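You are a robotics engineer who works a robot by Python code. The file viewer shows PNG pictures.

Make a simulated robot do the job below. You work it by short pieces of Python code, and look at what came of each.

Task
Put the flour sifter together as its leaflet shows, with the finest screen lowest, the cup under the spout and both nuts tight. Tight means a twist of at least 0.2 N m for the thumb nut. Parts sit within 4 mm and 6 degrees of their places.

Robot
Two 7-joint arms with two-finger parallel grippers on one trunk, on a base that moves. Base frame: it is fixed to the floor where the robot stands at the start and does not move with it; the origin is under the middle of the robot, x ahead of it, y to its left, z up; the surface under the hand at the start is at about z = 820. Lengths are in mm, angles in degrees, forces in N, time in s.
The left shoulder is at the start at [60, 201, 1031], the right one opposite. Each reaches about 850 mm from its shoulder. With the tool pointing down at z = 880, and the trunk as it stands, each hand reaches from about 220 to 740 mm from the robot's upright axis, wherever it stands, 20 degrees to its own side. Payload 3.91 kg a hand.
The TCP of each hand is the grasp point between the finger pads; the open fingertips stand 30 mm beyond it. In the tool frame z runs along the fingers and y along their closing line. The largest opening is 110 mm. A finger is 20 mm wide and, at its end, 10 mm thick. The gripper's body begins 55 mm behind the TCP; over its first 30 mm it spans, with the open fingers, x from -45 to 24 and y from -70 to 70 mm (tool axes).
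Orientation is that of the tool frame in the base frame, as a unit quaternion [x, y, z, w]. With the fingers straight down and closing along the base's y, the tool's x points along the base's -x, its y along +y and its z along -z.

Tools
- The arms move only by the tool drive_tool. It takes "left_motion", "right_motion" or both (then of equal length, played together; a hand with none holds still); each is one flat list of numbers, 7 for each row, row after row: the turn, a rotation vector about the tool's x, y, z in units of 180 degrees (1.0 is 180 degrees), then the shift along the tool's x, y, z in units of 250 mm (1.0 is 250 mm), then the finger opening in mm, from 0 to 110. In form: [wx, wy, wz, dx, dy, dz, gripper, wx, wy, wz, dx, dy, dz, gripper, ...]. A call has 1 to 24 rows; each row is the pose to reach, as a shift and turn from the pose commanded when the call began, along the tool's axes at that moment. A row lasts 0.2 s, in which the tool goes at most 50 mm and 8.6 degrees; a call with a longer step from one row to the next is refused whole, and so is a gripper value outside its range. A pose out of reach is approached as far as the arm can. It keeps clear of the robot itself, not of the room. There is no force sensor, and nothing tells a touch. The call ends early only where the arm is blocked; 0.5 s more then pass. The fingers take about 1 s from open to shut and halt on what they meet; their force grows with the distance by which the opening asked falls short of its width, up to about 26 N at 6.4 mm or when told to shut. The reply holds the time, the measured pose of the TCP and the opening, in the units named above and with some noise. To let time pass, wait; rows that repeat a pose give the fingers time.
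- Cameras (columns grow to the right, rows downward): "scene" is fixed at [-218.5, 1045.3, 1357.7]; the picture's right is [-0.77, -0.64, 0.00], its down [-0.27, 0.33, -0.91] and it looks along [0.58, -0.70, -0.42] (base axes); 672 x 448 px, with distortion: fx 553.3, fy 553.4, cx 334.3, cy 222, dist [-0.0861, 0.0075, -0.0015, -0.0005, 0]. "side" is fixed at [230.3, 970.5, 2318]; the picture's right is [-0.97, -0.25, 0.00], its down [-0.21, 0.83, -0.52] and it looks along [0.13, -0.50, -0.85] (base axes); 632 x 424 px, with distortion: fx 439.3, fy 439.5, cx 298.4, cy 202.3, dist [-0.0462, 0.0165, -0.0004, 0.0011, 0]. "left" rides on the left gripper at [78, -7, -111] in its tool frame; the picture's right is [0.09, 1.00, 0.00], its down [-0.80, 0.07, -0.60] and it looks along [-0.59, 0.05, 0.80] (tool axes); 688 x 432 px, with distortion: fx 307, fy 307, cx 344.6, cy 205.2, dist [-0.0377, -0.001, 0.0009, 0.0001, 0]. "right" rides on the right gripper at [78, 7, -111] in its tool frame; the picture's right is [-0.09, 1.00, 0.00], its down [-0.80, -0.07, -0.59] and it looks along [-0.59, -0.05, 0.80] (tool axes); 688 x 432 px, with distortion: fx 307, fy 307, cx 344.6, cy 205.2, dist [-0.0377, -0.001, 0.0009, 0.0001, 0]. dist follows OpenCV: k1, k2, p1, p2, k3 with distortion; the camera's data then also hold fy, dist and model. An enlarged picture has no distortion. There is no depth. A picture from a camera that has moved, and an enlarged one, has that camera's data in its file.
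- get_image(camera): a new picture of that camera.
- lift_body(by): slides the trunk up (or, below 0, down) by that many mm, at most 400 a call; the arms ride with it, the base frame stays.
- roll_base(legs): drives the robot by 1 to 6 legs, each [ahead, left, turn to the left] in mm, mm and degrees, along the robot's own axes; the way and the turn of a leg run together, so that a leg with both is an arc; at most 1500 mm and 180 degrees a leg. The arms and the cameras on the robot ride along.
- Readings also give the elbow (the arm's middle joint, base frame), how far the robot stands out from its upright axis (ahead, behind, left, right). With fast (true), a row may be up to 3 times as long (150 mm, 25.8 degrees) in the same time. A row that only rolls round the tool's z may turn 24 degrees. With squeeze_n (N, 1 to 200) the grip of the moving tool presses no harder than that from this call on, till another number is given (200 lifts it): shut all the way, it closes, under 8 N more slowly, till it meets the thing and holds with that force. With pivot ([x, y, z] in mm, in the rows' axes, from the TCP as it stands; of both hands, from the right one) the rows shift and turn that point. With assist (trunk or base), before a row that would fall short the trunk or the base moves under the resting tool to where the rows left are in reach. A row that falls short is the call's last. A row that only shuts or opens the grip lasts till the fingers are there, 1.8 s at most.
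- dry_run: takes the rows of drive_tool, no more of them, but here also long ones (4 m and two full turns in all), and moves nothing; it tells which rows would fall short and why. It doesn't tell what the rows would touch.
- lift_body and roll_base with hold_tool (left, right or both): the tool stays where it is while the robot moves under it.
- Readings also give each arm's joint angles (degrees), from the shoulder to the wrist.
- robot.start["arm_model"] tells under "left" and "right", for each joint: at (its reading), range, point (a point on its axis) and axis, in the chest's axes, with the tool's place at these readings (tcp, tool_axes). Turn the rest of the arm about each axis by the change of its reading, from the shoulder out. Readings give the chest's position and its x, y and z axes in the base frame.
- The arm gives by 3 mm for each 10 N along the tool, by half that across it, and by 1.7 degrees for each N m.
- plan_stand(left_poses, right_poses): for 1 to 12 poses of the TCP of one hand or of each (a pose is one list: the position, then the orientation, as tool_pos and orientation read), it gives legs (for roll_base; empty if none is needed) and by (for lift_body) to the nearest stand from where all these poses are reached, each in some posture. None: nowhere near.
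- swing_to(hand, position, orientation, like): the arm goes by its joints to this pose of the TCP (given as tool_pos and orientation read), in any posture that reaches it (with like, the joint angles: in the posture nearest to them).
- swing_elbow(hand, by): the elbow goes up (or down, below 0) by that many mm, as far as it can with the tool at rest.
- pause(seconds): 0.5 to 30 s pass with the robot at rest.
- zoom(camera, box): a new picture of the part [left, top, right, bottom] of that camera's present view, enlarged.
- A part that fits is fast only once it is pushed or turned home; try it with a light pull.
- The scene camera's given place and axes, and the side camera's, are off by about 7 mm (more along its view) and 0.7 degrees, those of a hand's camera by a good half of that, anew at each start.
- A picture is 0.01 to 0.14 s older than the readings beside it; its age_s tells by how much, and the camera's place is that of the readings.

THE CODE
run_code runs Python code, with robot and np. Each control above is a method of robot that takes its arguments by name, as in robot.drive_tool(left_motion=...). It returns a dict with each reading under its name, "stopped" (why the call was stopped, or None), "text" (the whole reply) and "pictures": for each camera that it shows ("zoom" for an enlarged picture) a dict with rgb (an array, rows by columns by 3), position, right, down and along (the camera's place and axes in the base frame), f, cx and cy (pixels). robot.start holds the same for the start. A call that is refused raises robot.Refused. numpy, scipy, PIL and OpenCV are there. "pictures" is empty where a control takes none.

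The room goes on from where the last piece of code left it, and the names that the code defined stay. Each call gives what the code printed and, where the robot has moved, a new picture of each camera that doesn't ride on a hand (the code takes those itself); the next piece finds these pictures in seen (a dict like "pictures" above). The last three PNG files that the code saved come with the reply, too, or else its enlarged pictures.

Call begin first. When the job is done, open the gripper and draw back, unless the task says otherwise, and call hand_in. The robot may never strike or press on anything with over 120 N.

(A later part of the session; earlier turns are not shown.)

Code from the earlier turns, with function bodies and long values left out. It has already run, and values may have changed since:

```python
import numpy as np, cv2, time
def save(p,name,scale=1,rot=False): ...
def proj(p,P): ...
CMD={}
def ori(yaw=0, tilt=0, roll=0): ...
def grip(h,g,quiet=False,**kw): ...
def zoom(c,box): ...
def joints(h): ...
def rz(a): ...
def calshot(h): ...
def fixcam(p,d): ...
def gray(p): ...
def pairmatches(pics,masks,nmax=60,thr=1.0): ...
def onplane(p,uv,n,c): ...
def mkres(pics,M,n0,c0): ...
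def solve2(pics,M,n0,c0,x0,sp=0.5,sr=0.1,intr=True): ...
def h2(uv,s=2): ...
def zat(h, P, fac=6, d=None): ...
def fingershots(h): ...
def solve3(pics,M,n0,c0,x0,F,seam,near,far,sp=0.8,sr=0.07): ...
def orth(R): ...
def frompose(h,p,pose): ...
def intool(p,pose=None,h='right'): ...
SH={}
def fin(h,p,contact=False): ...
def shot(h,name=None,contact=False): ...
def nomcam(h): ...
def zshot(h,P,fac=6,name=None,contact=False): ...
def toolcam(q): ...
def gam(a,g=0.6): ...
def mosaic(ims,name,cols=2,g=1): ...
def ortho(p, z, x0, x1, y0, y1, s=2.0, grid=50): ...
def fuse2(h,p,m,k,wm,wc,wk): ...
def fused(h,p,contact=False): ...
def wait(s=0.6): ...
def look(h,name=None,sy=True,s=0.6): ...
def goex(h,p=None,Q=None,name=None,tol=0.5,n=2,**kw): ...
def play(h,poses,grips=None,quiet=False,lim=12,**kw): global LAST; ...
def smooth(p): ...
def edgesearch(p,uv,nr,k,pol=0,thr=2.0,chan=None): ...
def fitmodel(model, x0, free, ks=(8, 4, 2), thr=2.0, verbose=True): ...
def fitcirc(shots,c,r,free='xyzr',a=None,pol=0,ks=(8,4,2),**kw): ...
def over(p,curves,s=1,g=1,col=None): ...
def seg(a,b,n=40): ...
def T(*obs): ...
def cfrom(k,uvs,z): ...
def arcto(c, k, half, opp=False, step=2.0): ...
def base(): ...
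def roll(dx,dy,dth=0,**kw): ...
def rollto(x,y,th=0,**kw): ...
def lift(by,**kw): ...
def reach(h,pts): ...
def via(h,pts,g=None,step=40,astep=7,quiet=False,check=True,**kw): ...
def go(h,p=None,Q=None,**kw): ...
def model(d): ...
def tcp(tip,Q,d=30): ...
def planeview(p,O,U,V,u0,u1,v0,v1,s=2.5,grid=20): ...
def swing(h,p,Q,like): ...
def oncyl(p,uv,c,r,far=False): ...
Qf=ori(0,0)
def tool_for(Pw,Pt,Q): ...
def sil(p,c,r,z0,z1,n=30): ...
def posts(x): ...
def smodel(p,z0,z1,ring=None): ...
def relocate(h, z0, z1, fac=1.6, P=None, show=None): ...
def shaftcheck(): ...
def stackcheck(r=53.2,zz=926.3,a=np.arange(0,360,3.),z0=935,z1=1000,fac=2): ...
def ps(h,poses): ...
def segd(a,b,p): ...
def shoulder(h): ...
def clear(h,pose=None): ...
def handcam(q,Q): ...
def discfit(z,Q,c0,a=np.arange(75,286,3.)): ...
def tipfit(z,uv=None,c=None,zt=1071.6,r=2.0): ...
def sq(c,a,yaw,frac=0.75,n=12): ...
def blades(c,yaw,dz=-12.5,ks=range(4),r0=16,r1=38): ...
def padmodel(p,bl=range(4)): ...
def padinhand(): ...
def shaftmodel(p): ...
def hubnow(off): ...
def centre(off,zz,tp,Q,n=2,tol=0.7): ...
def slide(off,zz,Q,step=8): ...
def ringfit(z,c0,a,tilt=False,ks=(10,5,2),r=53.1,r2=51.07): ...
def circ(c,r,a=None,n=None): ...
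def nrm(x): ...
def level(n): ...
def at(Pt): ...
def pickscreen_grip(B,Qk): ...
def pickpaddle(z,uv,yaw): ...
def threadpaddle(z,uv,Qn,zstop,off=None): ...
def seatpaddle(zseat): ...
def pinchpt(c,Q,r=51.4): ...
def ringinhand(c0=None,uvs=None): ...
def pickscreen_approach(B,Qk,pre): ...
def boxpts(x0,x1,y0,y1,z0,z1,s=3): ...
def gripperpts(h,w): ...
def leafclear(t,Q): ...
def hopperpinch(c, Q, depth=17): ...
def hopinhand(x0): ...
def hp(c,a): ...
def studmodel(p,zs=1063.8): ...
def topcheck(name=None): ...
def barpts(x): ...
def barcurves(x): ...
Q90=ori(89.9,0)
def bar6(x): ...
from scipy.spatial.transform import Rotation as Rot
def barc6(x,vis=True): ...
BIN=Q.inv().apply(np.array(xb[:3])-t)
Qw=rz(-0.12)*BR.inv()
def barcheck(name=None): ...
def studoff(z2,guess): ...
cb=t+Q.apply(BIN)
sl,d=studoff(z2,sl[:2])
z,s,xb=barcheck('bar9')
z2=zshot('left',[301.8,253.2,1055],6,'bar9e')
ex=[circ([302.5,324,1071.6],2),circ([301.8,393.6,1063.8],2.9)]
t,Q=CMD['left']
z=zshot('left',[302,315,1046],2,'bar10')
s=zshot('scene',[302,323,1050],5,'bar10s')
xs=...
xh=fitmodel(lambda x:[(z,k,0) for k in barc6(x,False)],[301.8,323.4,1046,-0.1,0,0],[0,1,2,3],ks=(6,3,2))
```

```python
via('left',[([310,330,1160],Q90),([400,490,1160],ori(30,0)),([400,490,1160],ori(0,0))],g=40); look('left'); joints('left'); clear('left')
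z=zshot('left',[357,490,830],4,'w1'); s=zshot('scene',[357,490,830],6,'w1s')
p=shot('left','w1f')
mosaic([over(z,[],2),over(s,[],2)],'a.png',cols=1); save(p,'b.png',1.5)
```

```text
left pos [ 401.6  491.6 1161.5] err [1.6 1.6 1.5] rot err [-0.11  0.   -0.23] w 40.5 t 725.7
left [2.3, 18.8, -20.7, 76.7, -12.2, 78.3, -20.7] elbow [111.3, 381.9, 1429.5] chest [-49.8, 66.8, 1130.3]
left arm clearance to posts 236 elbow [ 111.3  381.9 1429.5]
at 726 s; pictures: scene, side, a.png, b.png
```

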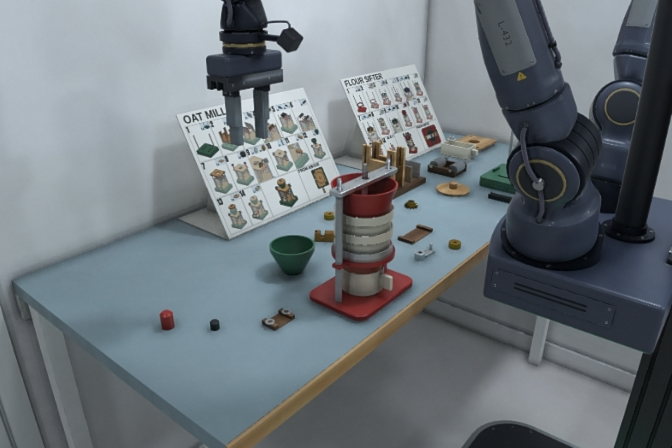

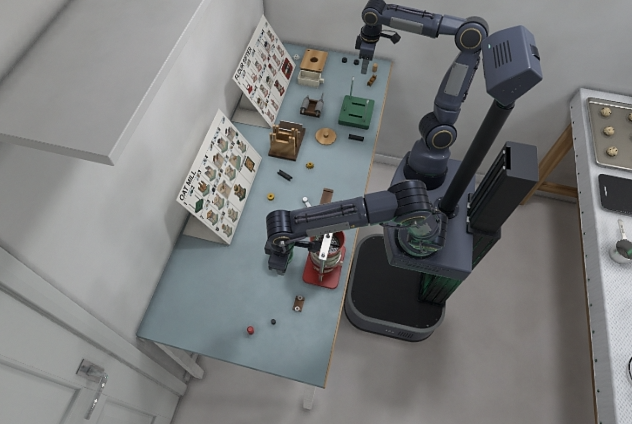

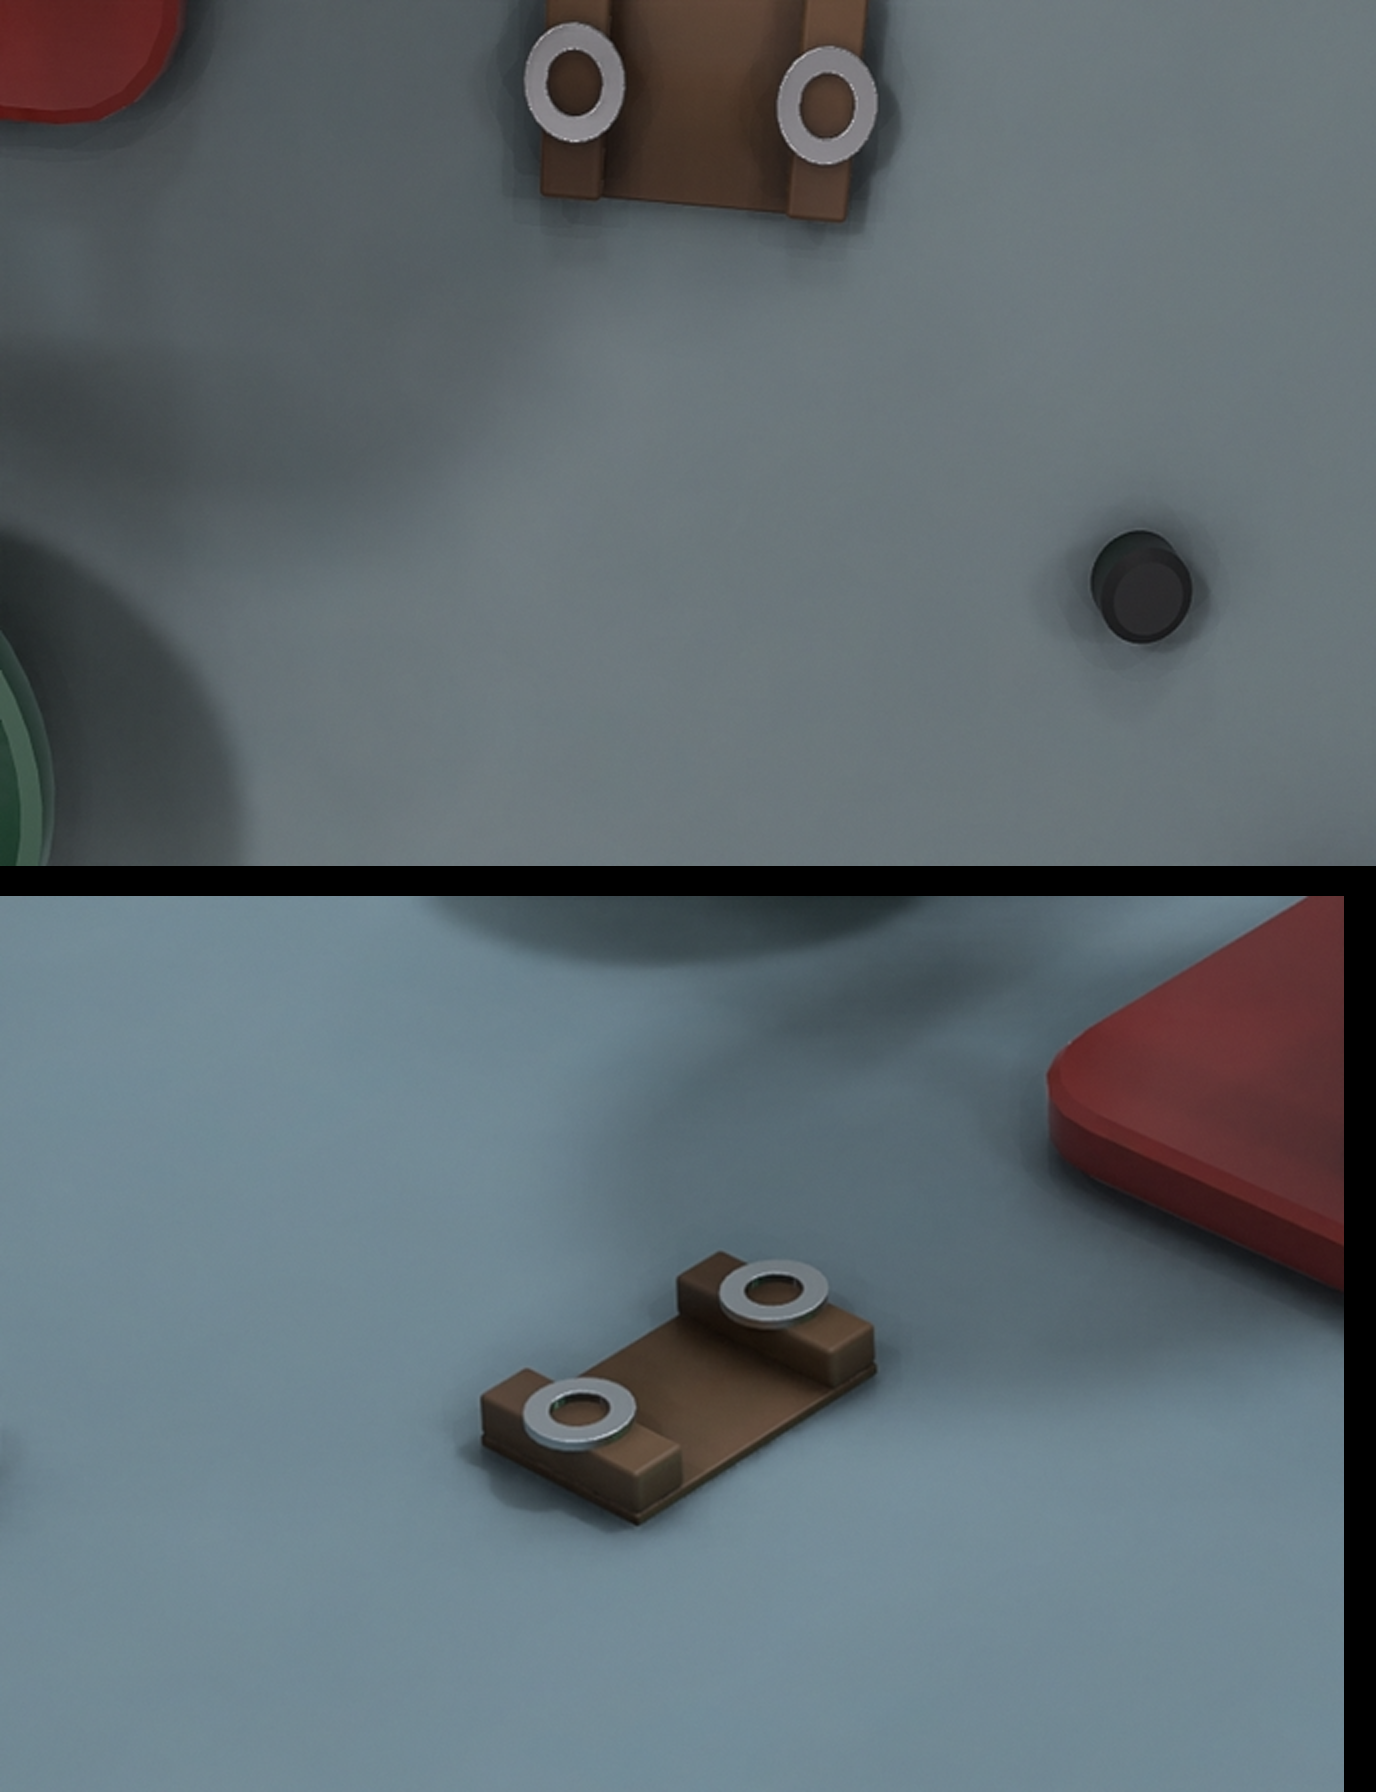

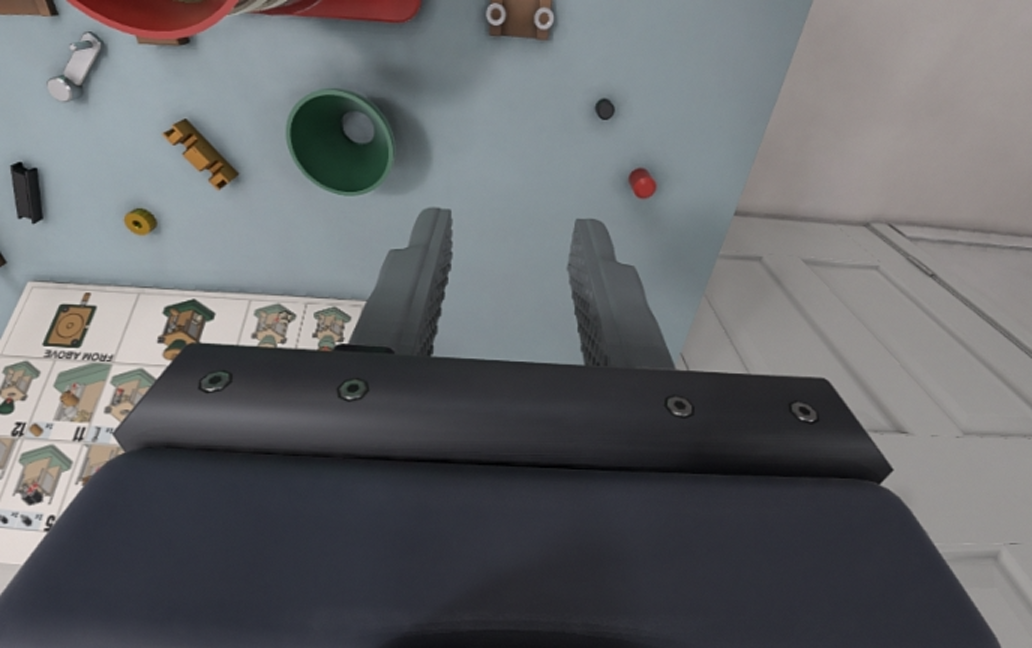

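```python
z=SH['w1'];s=SH['w1s']
A=T((z,(287.5,41)),(s,(387,197.5)))[0]; B=T((z,(413.7,52.5)),(s,(290,256.5)))[0]; print(A,B)
WA=fitcirc([z,s],A,7.8,'xyzr',ks=(4,2)); WB=fitcirc([z,s],B,7.8,'xyzr',ks=(4,2))
print(fitcirc([z],WA[:3],4.4,'xyr',ks=(4,2)),fitcirc([z],WB[:3],4.4,'xyr',ks=(4,2)))
clear('left',([WB[0],WB[1],856],Qf)); clear('left',([WA[0],WA[1],856],Qf))
via('left',[([WB[0]+15,WB[1],1150],Qf),([WB[0]+8,WB[1],900],Qf)],g=30); look('left'); clear('left')
z=zshot('left',(WA[:3]+WB[:3])/2,3.5,'w2')
WA2=fitcirc([z],WA[:3],WA[3],'xy',ks=(10,4,2)); WB2=fitcirc([z],WB[:3],WB[3],'xy',ks=(10,4,2))
mosaic([over(z,[circ(WA2[:3],WA[3]),circ(WB2[:3],WB[3])],2)],'a.png',cols=1)
```

```text
[355.02 472.82 830.33] [354.98 512.69 830.57]
fit [355.2  472.72 830.58   7.91] inl 239 / 240 med 0.28
fit [355.16 512.61 830.5    7.93] inl 239 / 240 med 0.30
fit [355.25 472.75 830.58   4.4 ] inl 120 / 120 med 0.07
fit [355.22 512.67 830.5    4.41] inl 120 / 120 med 0.10
[355.25 472.75 830.58   4.4 ] [355.22 512.67 830.5    4.41]
left arm clearance to posts 73 elbow [ 176.91  486.97 1321.63]
left arm clearance to posts 39 elbow [ 191.81  464.07 1332.28]
left pos [364.8 514.  899.2] err [ 1.64  1.39 -0.8 ] rot err [ 0.23  0.34 -0.11] w 30.5 t 728.5
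left arm clearance to posts 87 elbow [ 205.3  425.  1356.6]
fit [354.88 472.85 830.58   7.91] inl 94 / 120 med 0.50
fit [354.82 512.9  830.5    7.93] inl 106 / 120 med 0.33
at 729 s; pictures: scene, side, a.png
```

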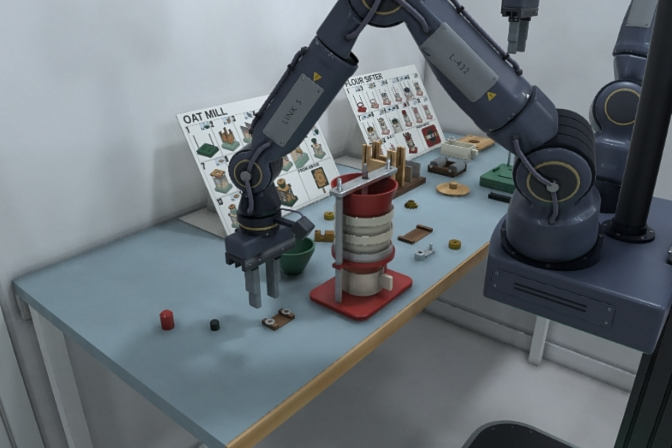

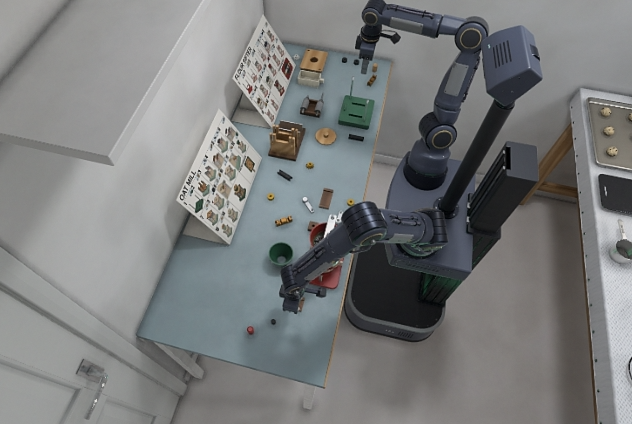

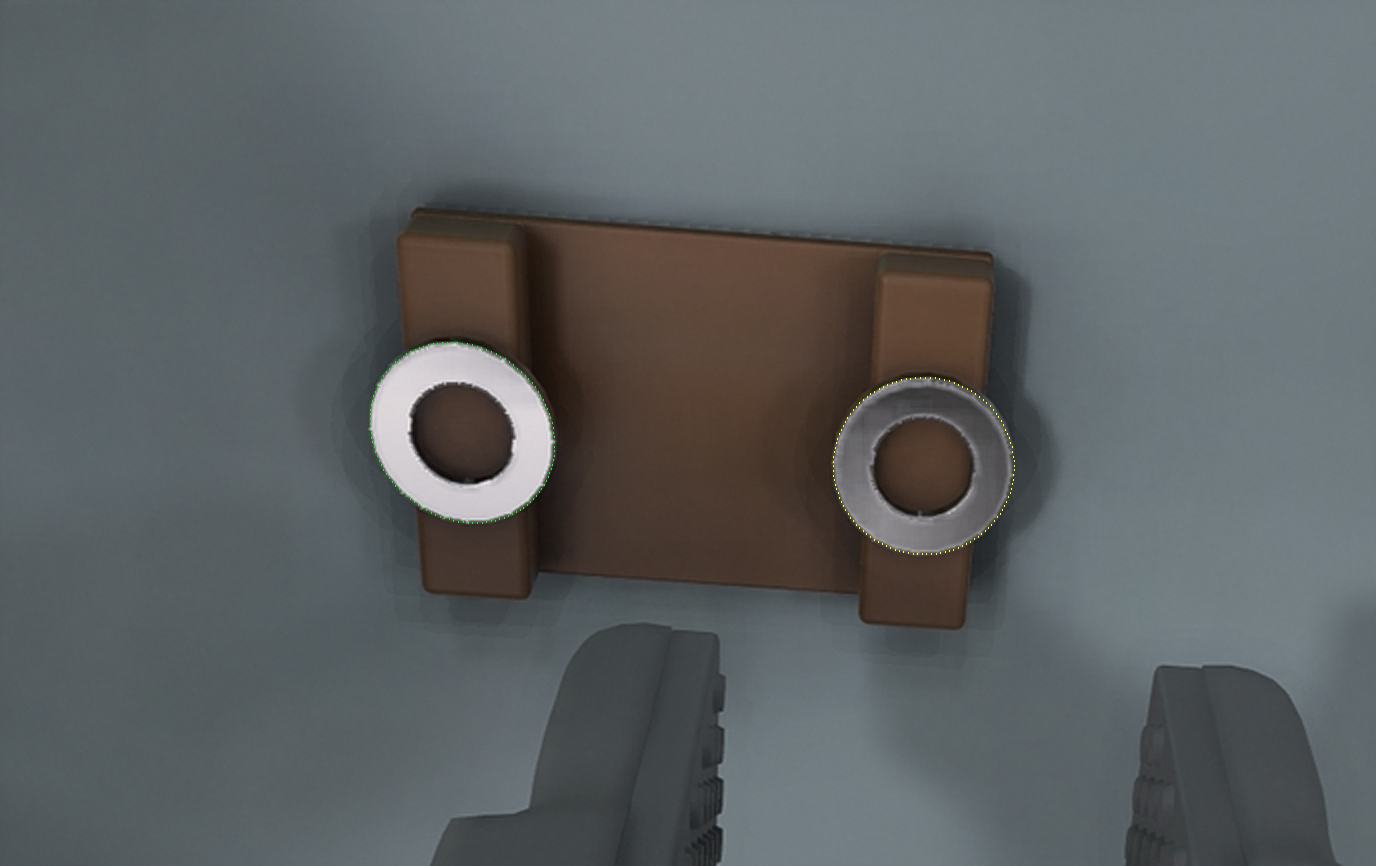

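```python
def pickwasher(W,name):
    go('left',[W[0],W[1],868],Qf,g=28,step=12); look('left')
    z=zshot('left',W[:3],4); W=fitcirc([z],W[:3],7.92,'xy',ks=(14,6,2))
    go('left',[W[0],W[1],855.3],Qf,step=5); look('left'); t,Q=CMD['left']; print('tool',t)
    z=zshot('left',W[:3],4,name); W=fitcirc([z],W[:3],7.92,'xy',ks=(14,6,2))
    print('washer in tool',Q.inv().apply(W[:3]-t))
    s=zshot('scene',W[:3],6)
    mosaic([over(z,[circ(W[:3],7.92)],1),over(s,[circ(W[:3],7.92)],1)],'a.png')
    return W
W=pickwasher(WB2,'w3')
```

```text
left pos [354.9 511.3 870.4] err [ 0.08 -1.6   2.4 ] rot err [-0.11 -0.34  0.23] w 28.6 t 730.4
fit [355.4  512.89 830.5    7.92] inl 78 / 120 med 0.62
left pos [356.9 513.1 854.5] err [ 1.5   0.21 -0.8 ] rot err [-0.11 -0.11 -0.23] w 28.6 t 732.1
tool [356.04 513.09 854.52]
fit [355.35 512.93 830.5    7.92] inl 111 / 120 med 0.32
washer in tool [ 0.77 -0.12 24.02]
at 733 s; pictures: scene, side, a.png
```

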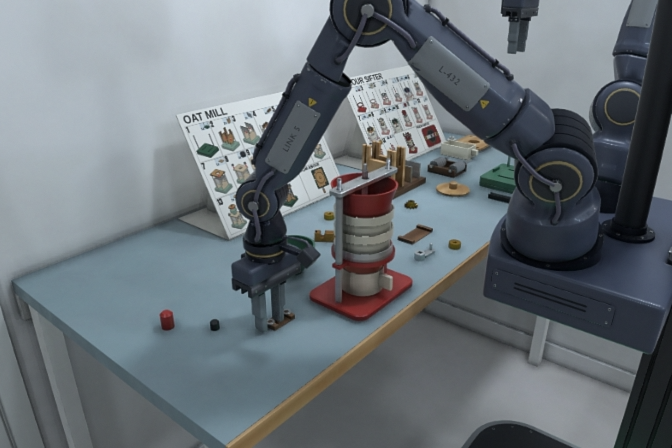

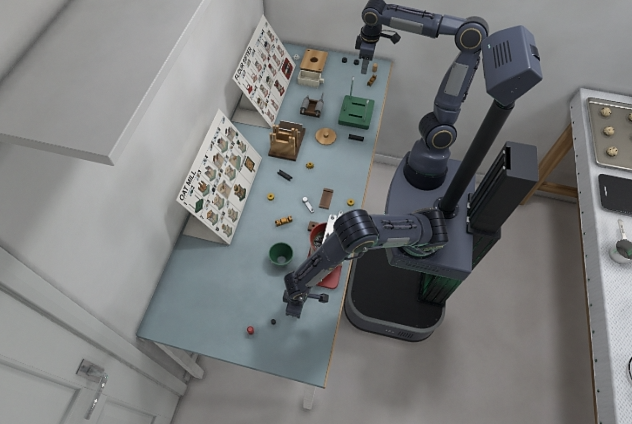

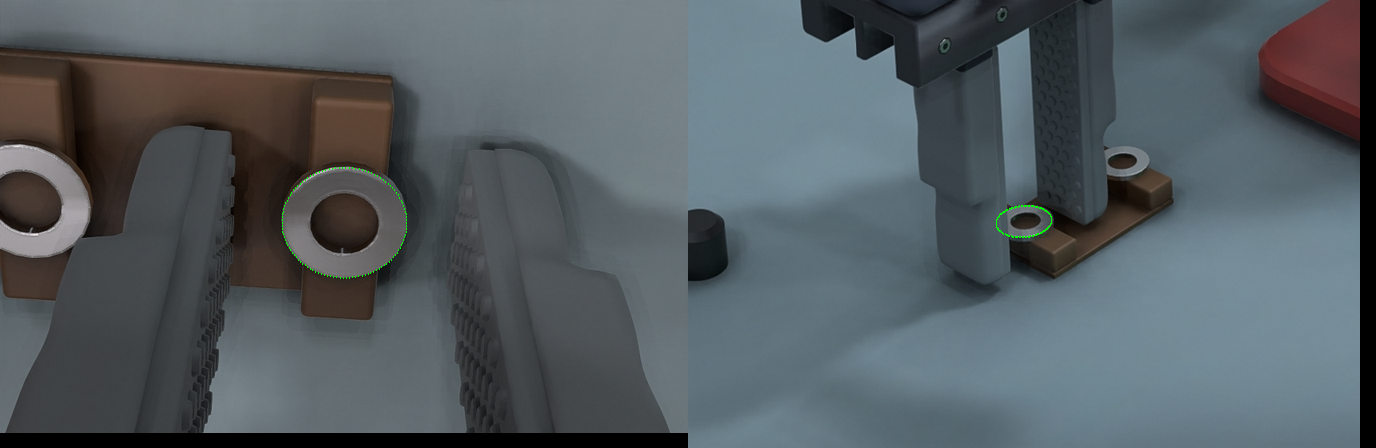

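```python
def inhand_ring(P,ro,ri,name=None,tilt=True):
    look('left'); z=zshot('left',at(P),6,name); t,Q=z['tool']
    def cv(x):
        n=Q.apply(Rot.from_euler('y',x[3],degrees=True).apply([0,0,1])); c=t+Q.apply(x[:3])
        return [circ(c,ro,n=n),circ(c,ri,n=n)]
    x=fitmodel(lambda x:[(z,k,0) for k in cv(x)],[*P,0],[0,1],ks=(12,6,3))
    x2=fitmodel(lambda x:[(z,k,0) for k in cv(x)],x,[0,1,2,3] if tilt else [0,1,2],ks=(3,2))
    return np.array(x),np.array(x2),over(z,cv(x2),1)
grip('left',0,squeeze_n=12); t,Q=CMD['left']
go('left',t+[0,0,25],Q,step=8)
x1,x2,im=inhand_ring([0.77,-0.1,24.0],7.92,4.4,'w4')
s=zshot('scene',at(x1[:3]),6)
mosaic([im,over(s,[circ(at(x1[:3]),7.92)],1)],'a.png')
```

```text
left pos [357.3 512.7 854.8] err [ 1.26 -0.39  0.28] rot err [-0.01  0.19 -0.11] w 15.2 t 734.1
left pos [356.7 511.8 879.7] err [ 0.66 -1.29  0.18] rot err [-0.01  0.31 -0.11] w 15.6 t 735.4
fit [ 0.99 -0.05 24.    0.  ] inl 197 / 240 med 0.40
fit [ 0.81 -0.04 24.34 -0.48] inl 200 / 240 med 0.42
at 736 s; pictures: scene, side, a.png
```

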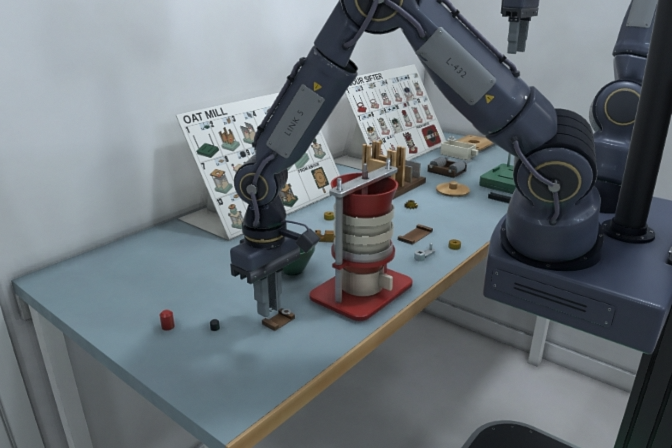

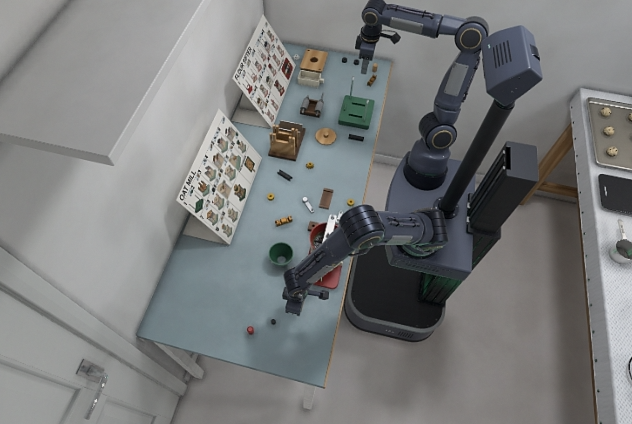

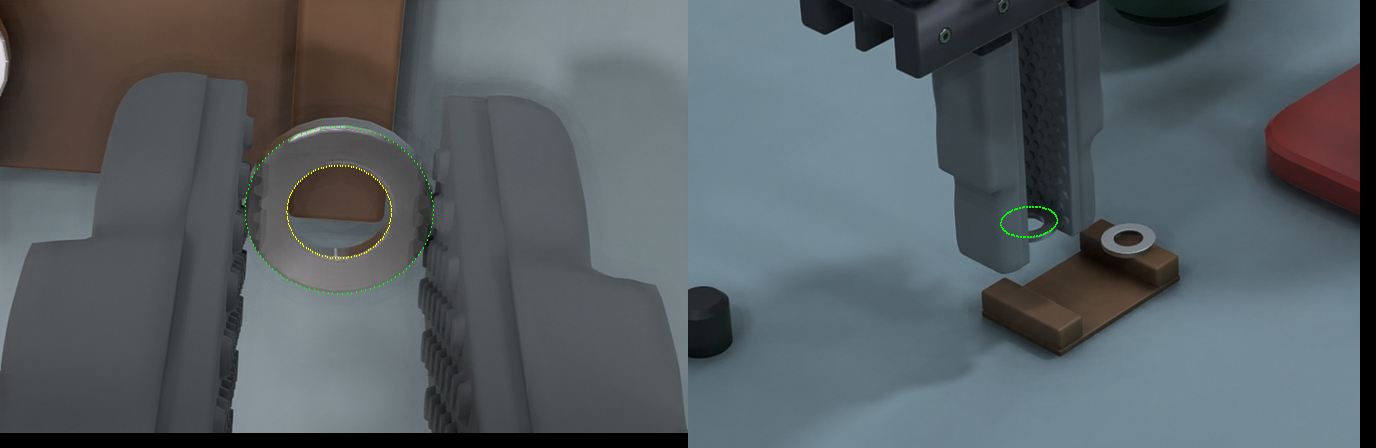

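```python
WIN=(x1[:3]+x2[:3])/2
STUD={'lo':np.array([301.6,253.4,1063.8]),'hi':np.array([301.9,393.6,1063.8])}
t,Q=CMD['left']
via('left',[([t[0]+10,t[1],1140],Qf),([330,400,1140],Qf),([302,254,1135],Qf),(tool_for([301.6,253.4,1087],WIN,Qf),Qf)],step=35); look('left'); joints('left')
def studfit(g,name=None,ks=(14,6,3),pol=0,fac=6):
    z=zshot('left',(np.array([*g[:2],1063.8])+at(WIN))/2,fac,name); t,Q=z['tool']
    st=fitcirc([z],[*g[:2],1063.8],2.9,'xy',ks=ks,pol=pol); w=t+Q.apply(WIN)
    print('stud-part',st[:2]-w[:2],'part top z',w[2])
    return st,st[:2]-w[:2],z
st,d,z=studfit(STUD['lo'],'w5')
s=zshot('scene',[301.6,253.4,1070],6)
mosaic([over(z,[circ(st[:3],2.9),circ(at(WIN),7.92)],1),over(s,[circ(at(WIN),7.92),circ(st[:3],2.9)],1)],'a.png')
```

```text
left pos [ 303.9  253.8 1110.8] err [ 1.4   0.36 -0.37] rot err [ 0.    0.11 -0.11] w 15.6 t 740.0
left [-20.7, 7.4, -5.6, 114.8, -20.6, 64.7, 24.4] elbow [44.7, 369.1, 1448.7] chest [-50.4, 66.6, 1129.9]
fit [ 301.04  253.65 1063.8     2.9 ] inl 39 / 120 med 0.70
stud-part [-0.2   0.82] part top z 1087.168640447642
at 741 s; pictures: scene, side, a.png
```

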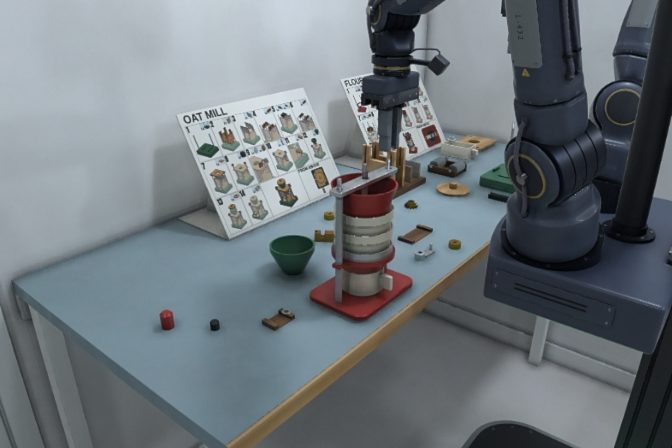

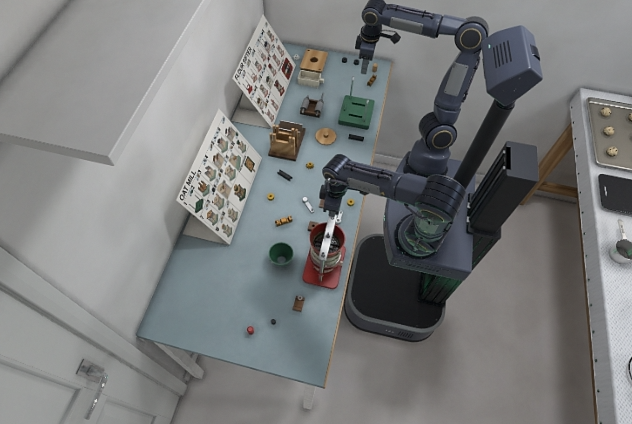

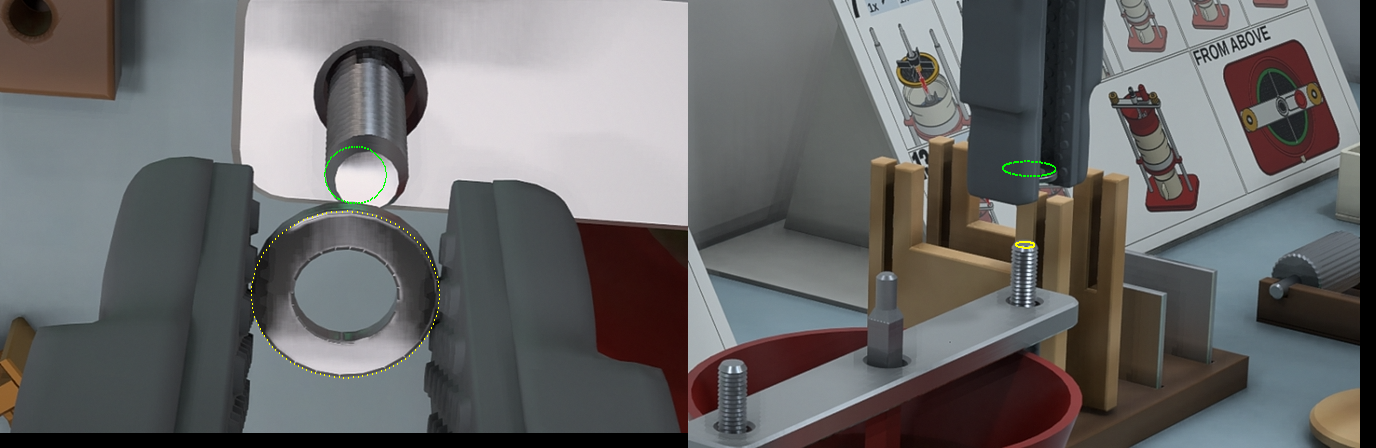

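```python
import cv2
from scipy.ndimage import map_coordinates, gaussian_filter
def edgescore(p,curve,gx,gy):
    uv=np.array(proj(p,curve)); uv=uv[:,:2]
    tg=np.gradient(uv,axis=0); tg/=np.linalg.norm(tg,axis=1,keepdims=True)+1e-9
    a=map_coordinates(gx,[uv[:,1],uv[:,0]],order=1); b=map_coordinates(gy,[uv[:,1],uv[:,0]],order=1)
    n=np.abs(a*tg[:,1]-b*tg[:,0]); tt=np.abs(a*tg[:,0]+b*tg[:,1])
    return np.sqrt(np.clip(n-tt,0,12))
def grads(p,sg=1.2):
    g=gaussian_filter(p['rgb'].astype(float).mean(2),sg); gy,gx=np.gradient(g); return gx,gy
def gridfit(p,curves,rng=3,st=0.15):
    gx,gy=grads(p); best=[]
    ds=np.arange(-rng,rng+1e-6,st); S=np.zeros((len(ds),len(ds)))
    for i,dx in enumerate(ds):
        for j,dy in enumerate(ds):
            S[i,j]=np.concatenate([edgescore(p,c+[dx,dy,0],gx,gy) for c in curves]).mean()
    i,j=np.unravel_index(S.argmax(),S.shape)
    M=S.copy(); k=int(0.6/st); M[max(i-k,0):i+k+1,max(j-k,0):j+k+1]=0
    print('grid d',round(ds[i],2),round(ds[j],2),'score %.2f next %.2f'%(S.max(),M.max()))
    return np.array([ds[i],ds[j],0])
def studfit(g,name=None,z=None,fac=6,rng=3,P=None):
    P=WIN if P is None else P
    if z is None: z=zshot('left',(np.array([*g[:2],1063.8])+at(P))/2,fac,name)
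    t,Q=z['tool']; c=np.array([*g[:2],1063.8]); a=np.arange(0,360,6.)
    c=c+gridfit(z,[circ(c,2.9,a)],rng)
    st=fitcirc([z],c,2.9,'xy',ks=(2,2)); w=t+Q.apply(P)
    print('stud-part',st[:2]-w[:2],'part top z',w[2])
    return st,st[:2]-w[:2],z
st,d,z=studfit(STUD['lo'],z=SH['w5'])
im1=over(z,[circ(st[:3],2.9),circ(at(WIN),7.92)],1)
go('left',tool_for([st[0],st[1],1068.5],WIN,Qf),Qf,step=6); look('left')
st,d,z=studfit(st,'w6')
s=zshot('scene',[301.6,253.4,1064],6)
mosaic([im1,over(z,[circ(st[:3],2.9),circ(at(WIN),7.92)],1),over(s,[circ(at(WIN),7.92),circ(st[:3],2.9)],1)],'a.png')
```

```text
grid d -0.15 1.35 score 3.11 next 1.97
fit [ 301.52  254.83 1063.8     2.9 ] inl 65 / 120 med 0.62
stud-part [0.28 2.  ] part top z 1087.168640447642
left pos [ 304.5  255.  1092. ] err [ 2.08  0.13 -0.67] rot err [0.   0.23 0.34] w 15.6 t 741.6
grid d -0.3 -1.35 score 1.58 next 1.31
fit [ 301.24  253.49 1063.8     2.9 ] inl 56 / 120 med 0.62
stud-part [-1.38 -1.07] part top z 1066.0564726465261
at 742 s; pictures: scene, side, a.png
```

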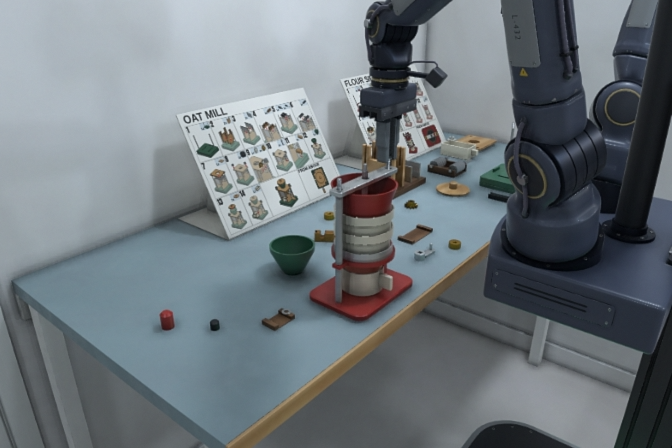

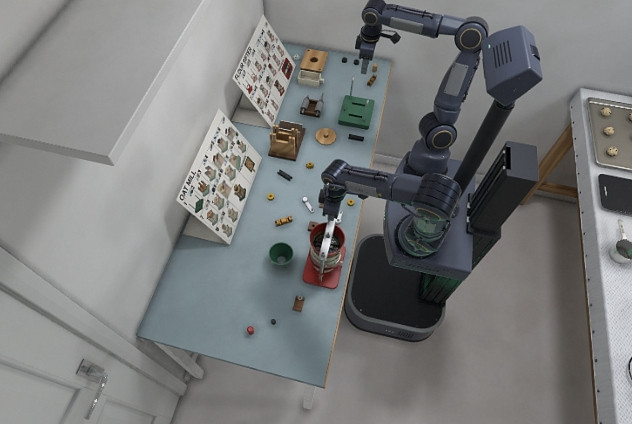

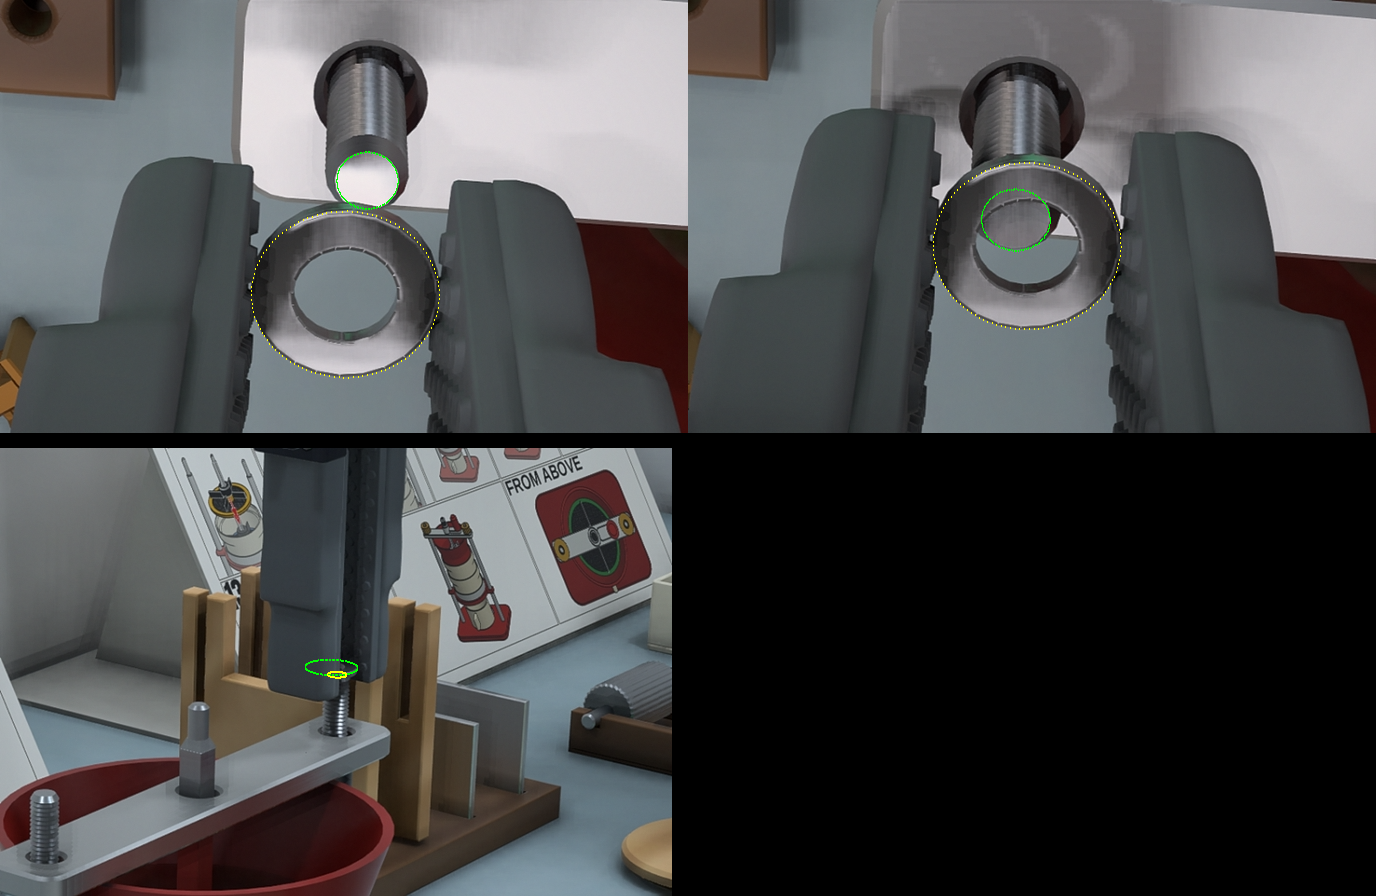

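```python
def nudge(d,dz=0,step=3):
    t,Q=CMD['left']; go('left',t+[d[0],d[1],dz],Q,step=step,quiet=True); look('left')
nudge(d*0.85,0.7)
st,d,z=studfit(st,'w7',rng=2)
mosaic([over(z,[circ(st[:3],2.9),circ(at(WIN),7.92)],2)],'a.png',cols=1)
```

```text
grid d 1.0 0.4 score 2.47 next 1.62
fit [ 302.23  253.9  1063.8     2.9 ] inl 76 / 120 med 0.56
stud-part [ 0.26 -0.15] part top z 1067.6495645264665
at 743 s; pictures: scene, side, a.png
```

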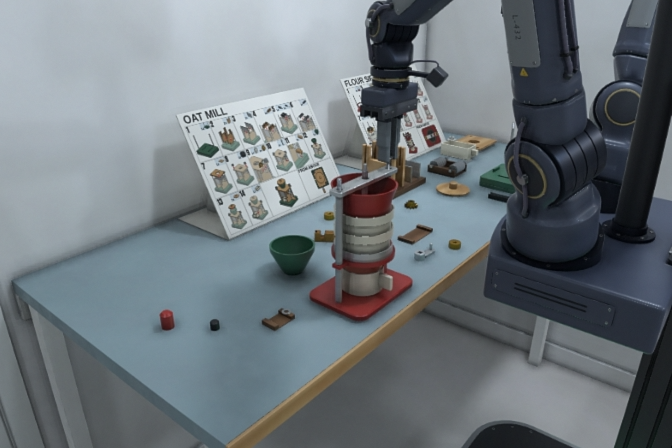

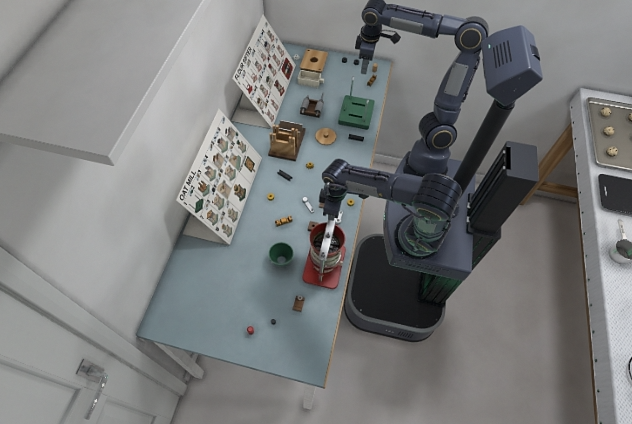

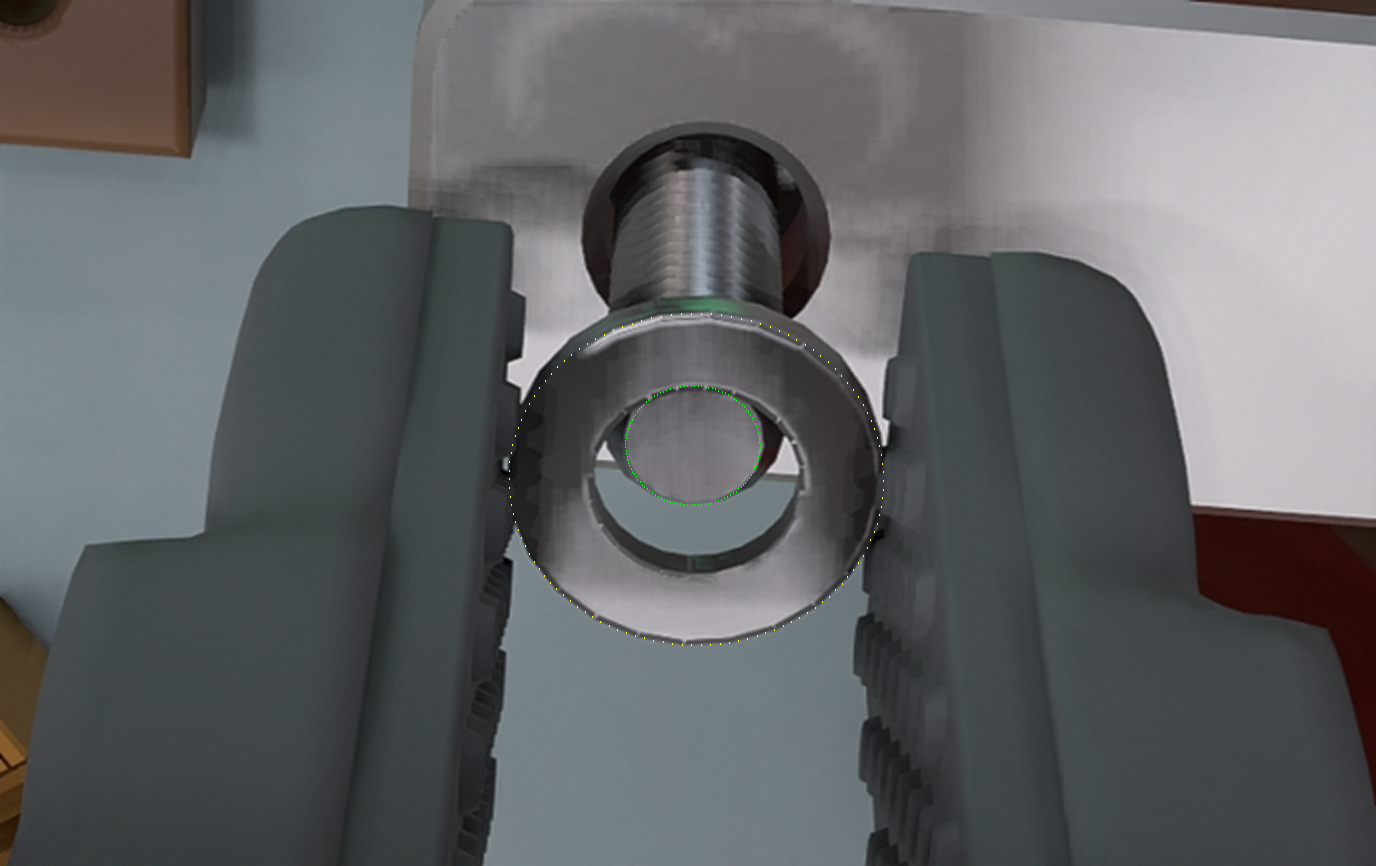

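```python
nudge([0,0],-7,step=1.5)
st,d,z=studfit(st,'w8',rng=2)
mosaic([over(z,[circ(st[:3],2.9),circ(at(WIN),7.92)],2)],'a.png',cols=1)
```

```text
grid d -0.65 0.55 score 2.97 next 1.32
fit [ 301.59  254.4  1063.8     2.9 ] inl 71 / 120 med 0.54
stud-part [ 0.5  -0.05] part top z 1062.084470282737
at 745 s; pictures: scene, side, a.png
```

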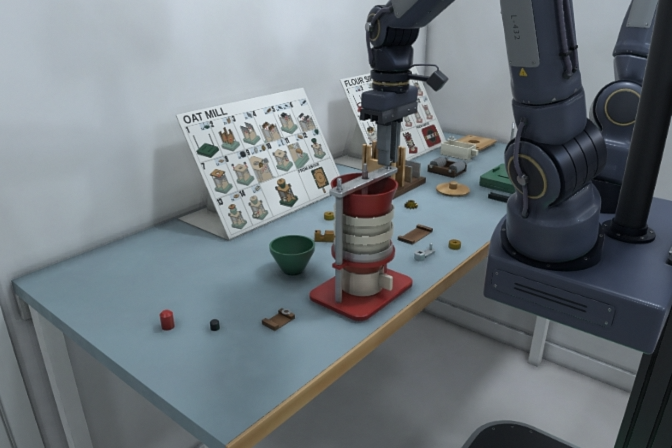

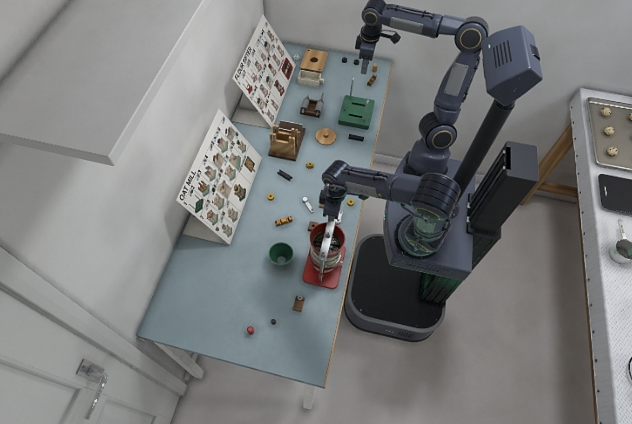

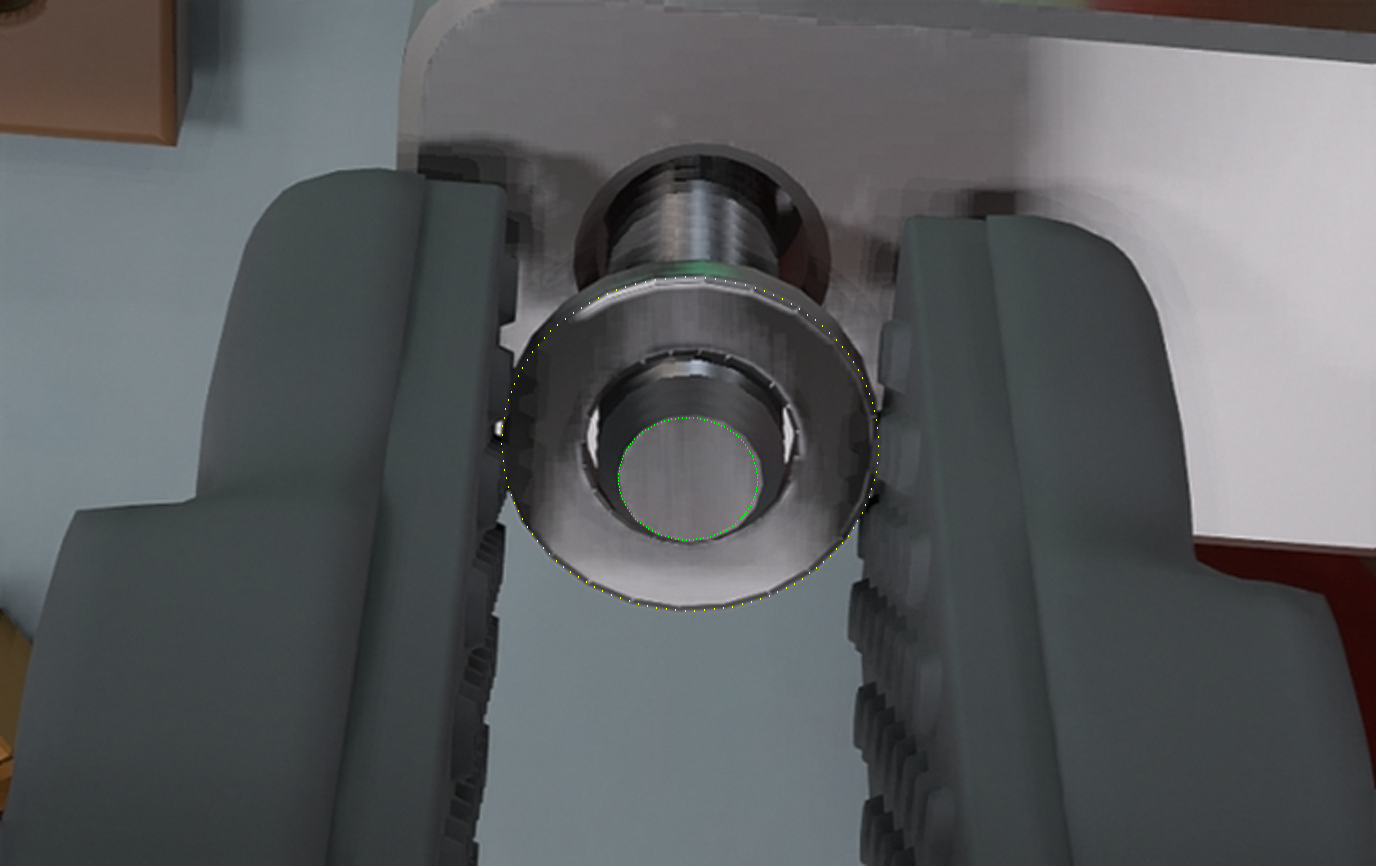

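```python
nudge([0,0],-7,step=1.5); print(at(WIN))
z1=zshot('left',at(WIN),6)
grip('left',28); wait(0.6)
t,Q=CMD['left']; go('left',t+[0,0,45],Q,step=12); look('left')
z=zshot('left',[301.6,253.8,1050],6); s=zshot('scene',[301.6,270,1050],6)
mosaic([over(z1,[],1),over(z,[],1),over(s,[],1)],'a.png')
```

```text
[ 301.24  254.38 1053.89]
left pos [ 303.1  254.  1078.4] err [ 0.87 -0.46  0.35] rot err [0.07 0.02 0.01] w 28.0 t 748.0
left pos [ 302.1  252.7 1125.9] err [-0.13 -1.76  2.85] rot err [0.07 0.02 0.01] w 28.0 t 749.8
at 750 s; pictures: scene, side, a.png
```

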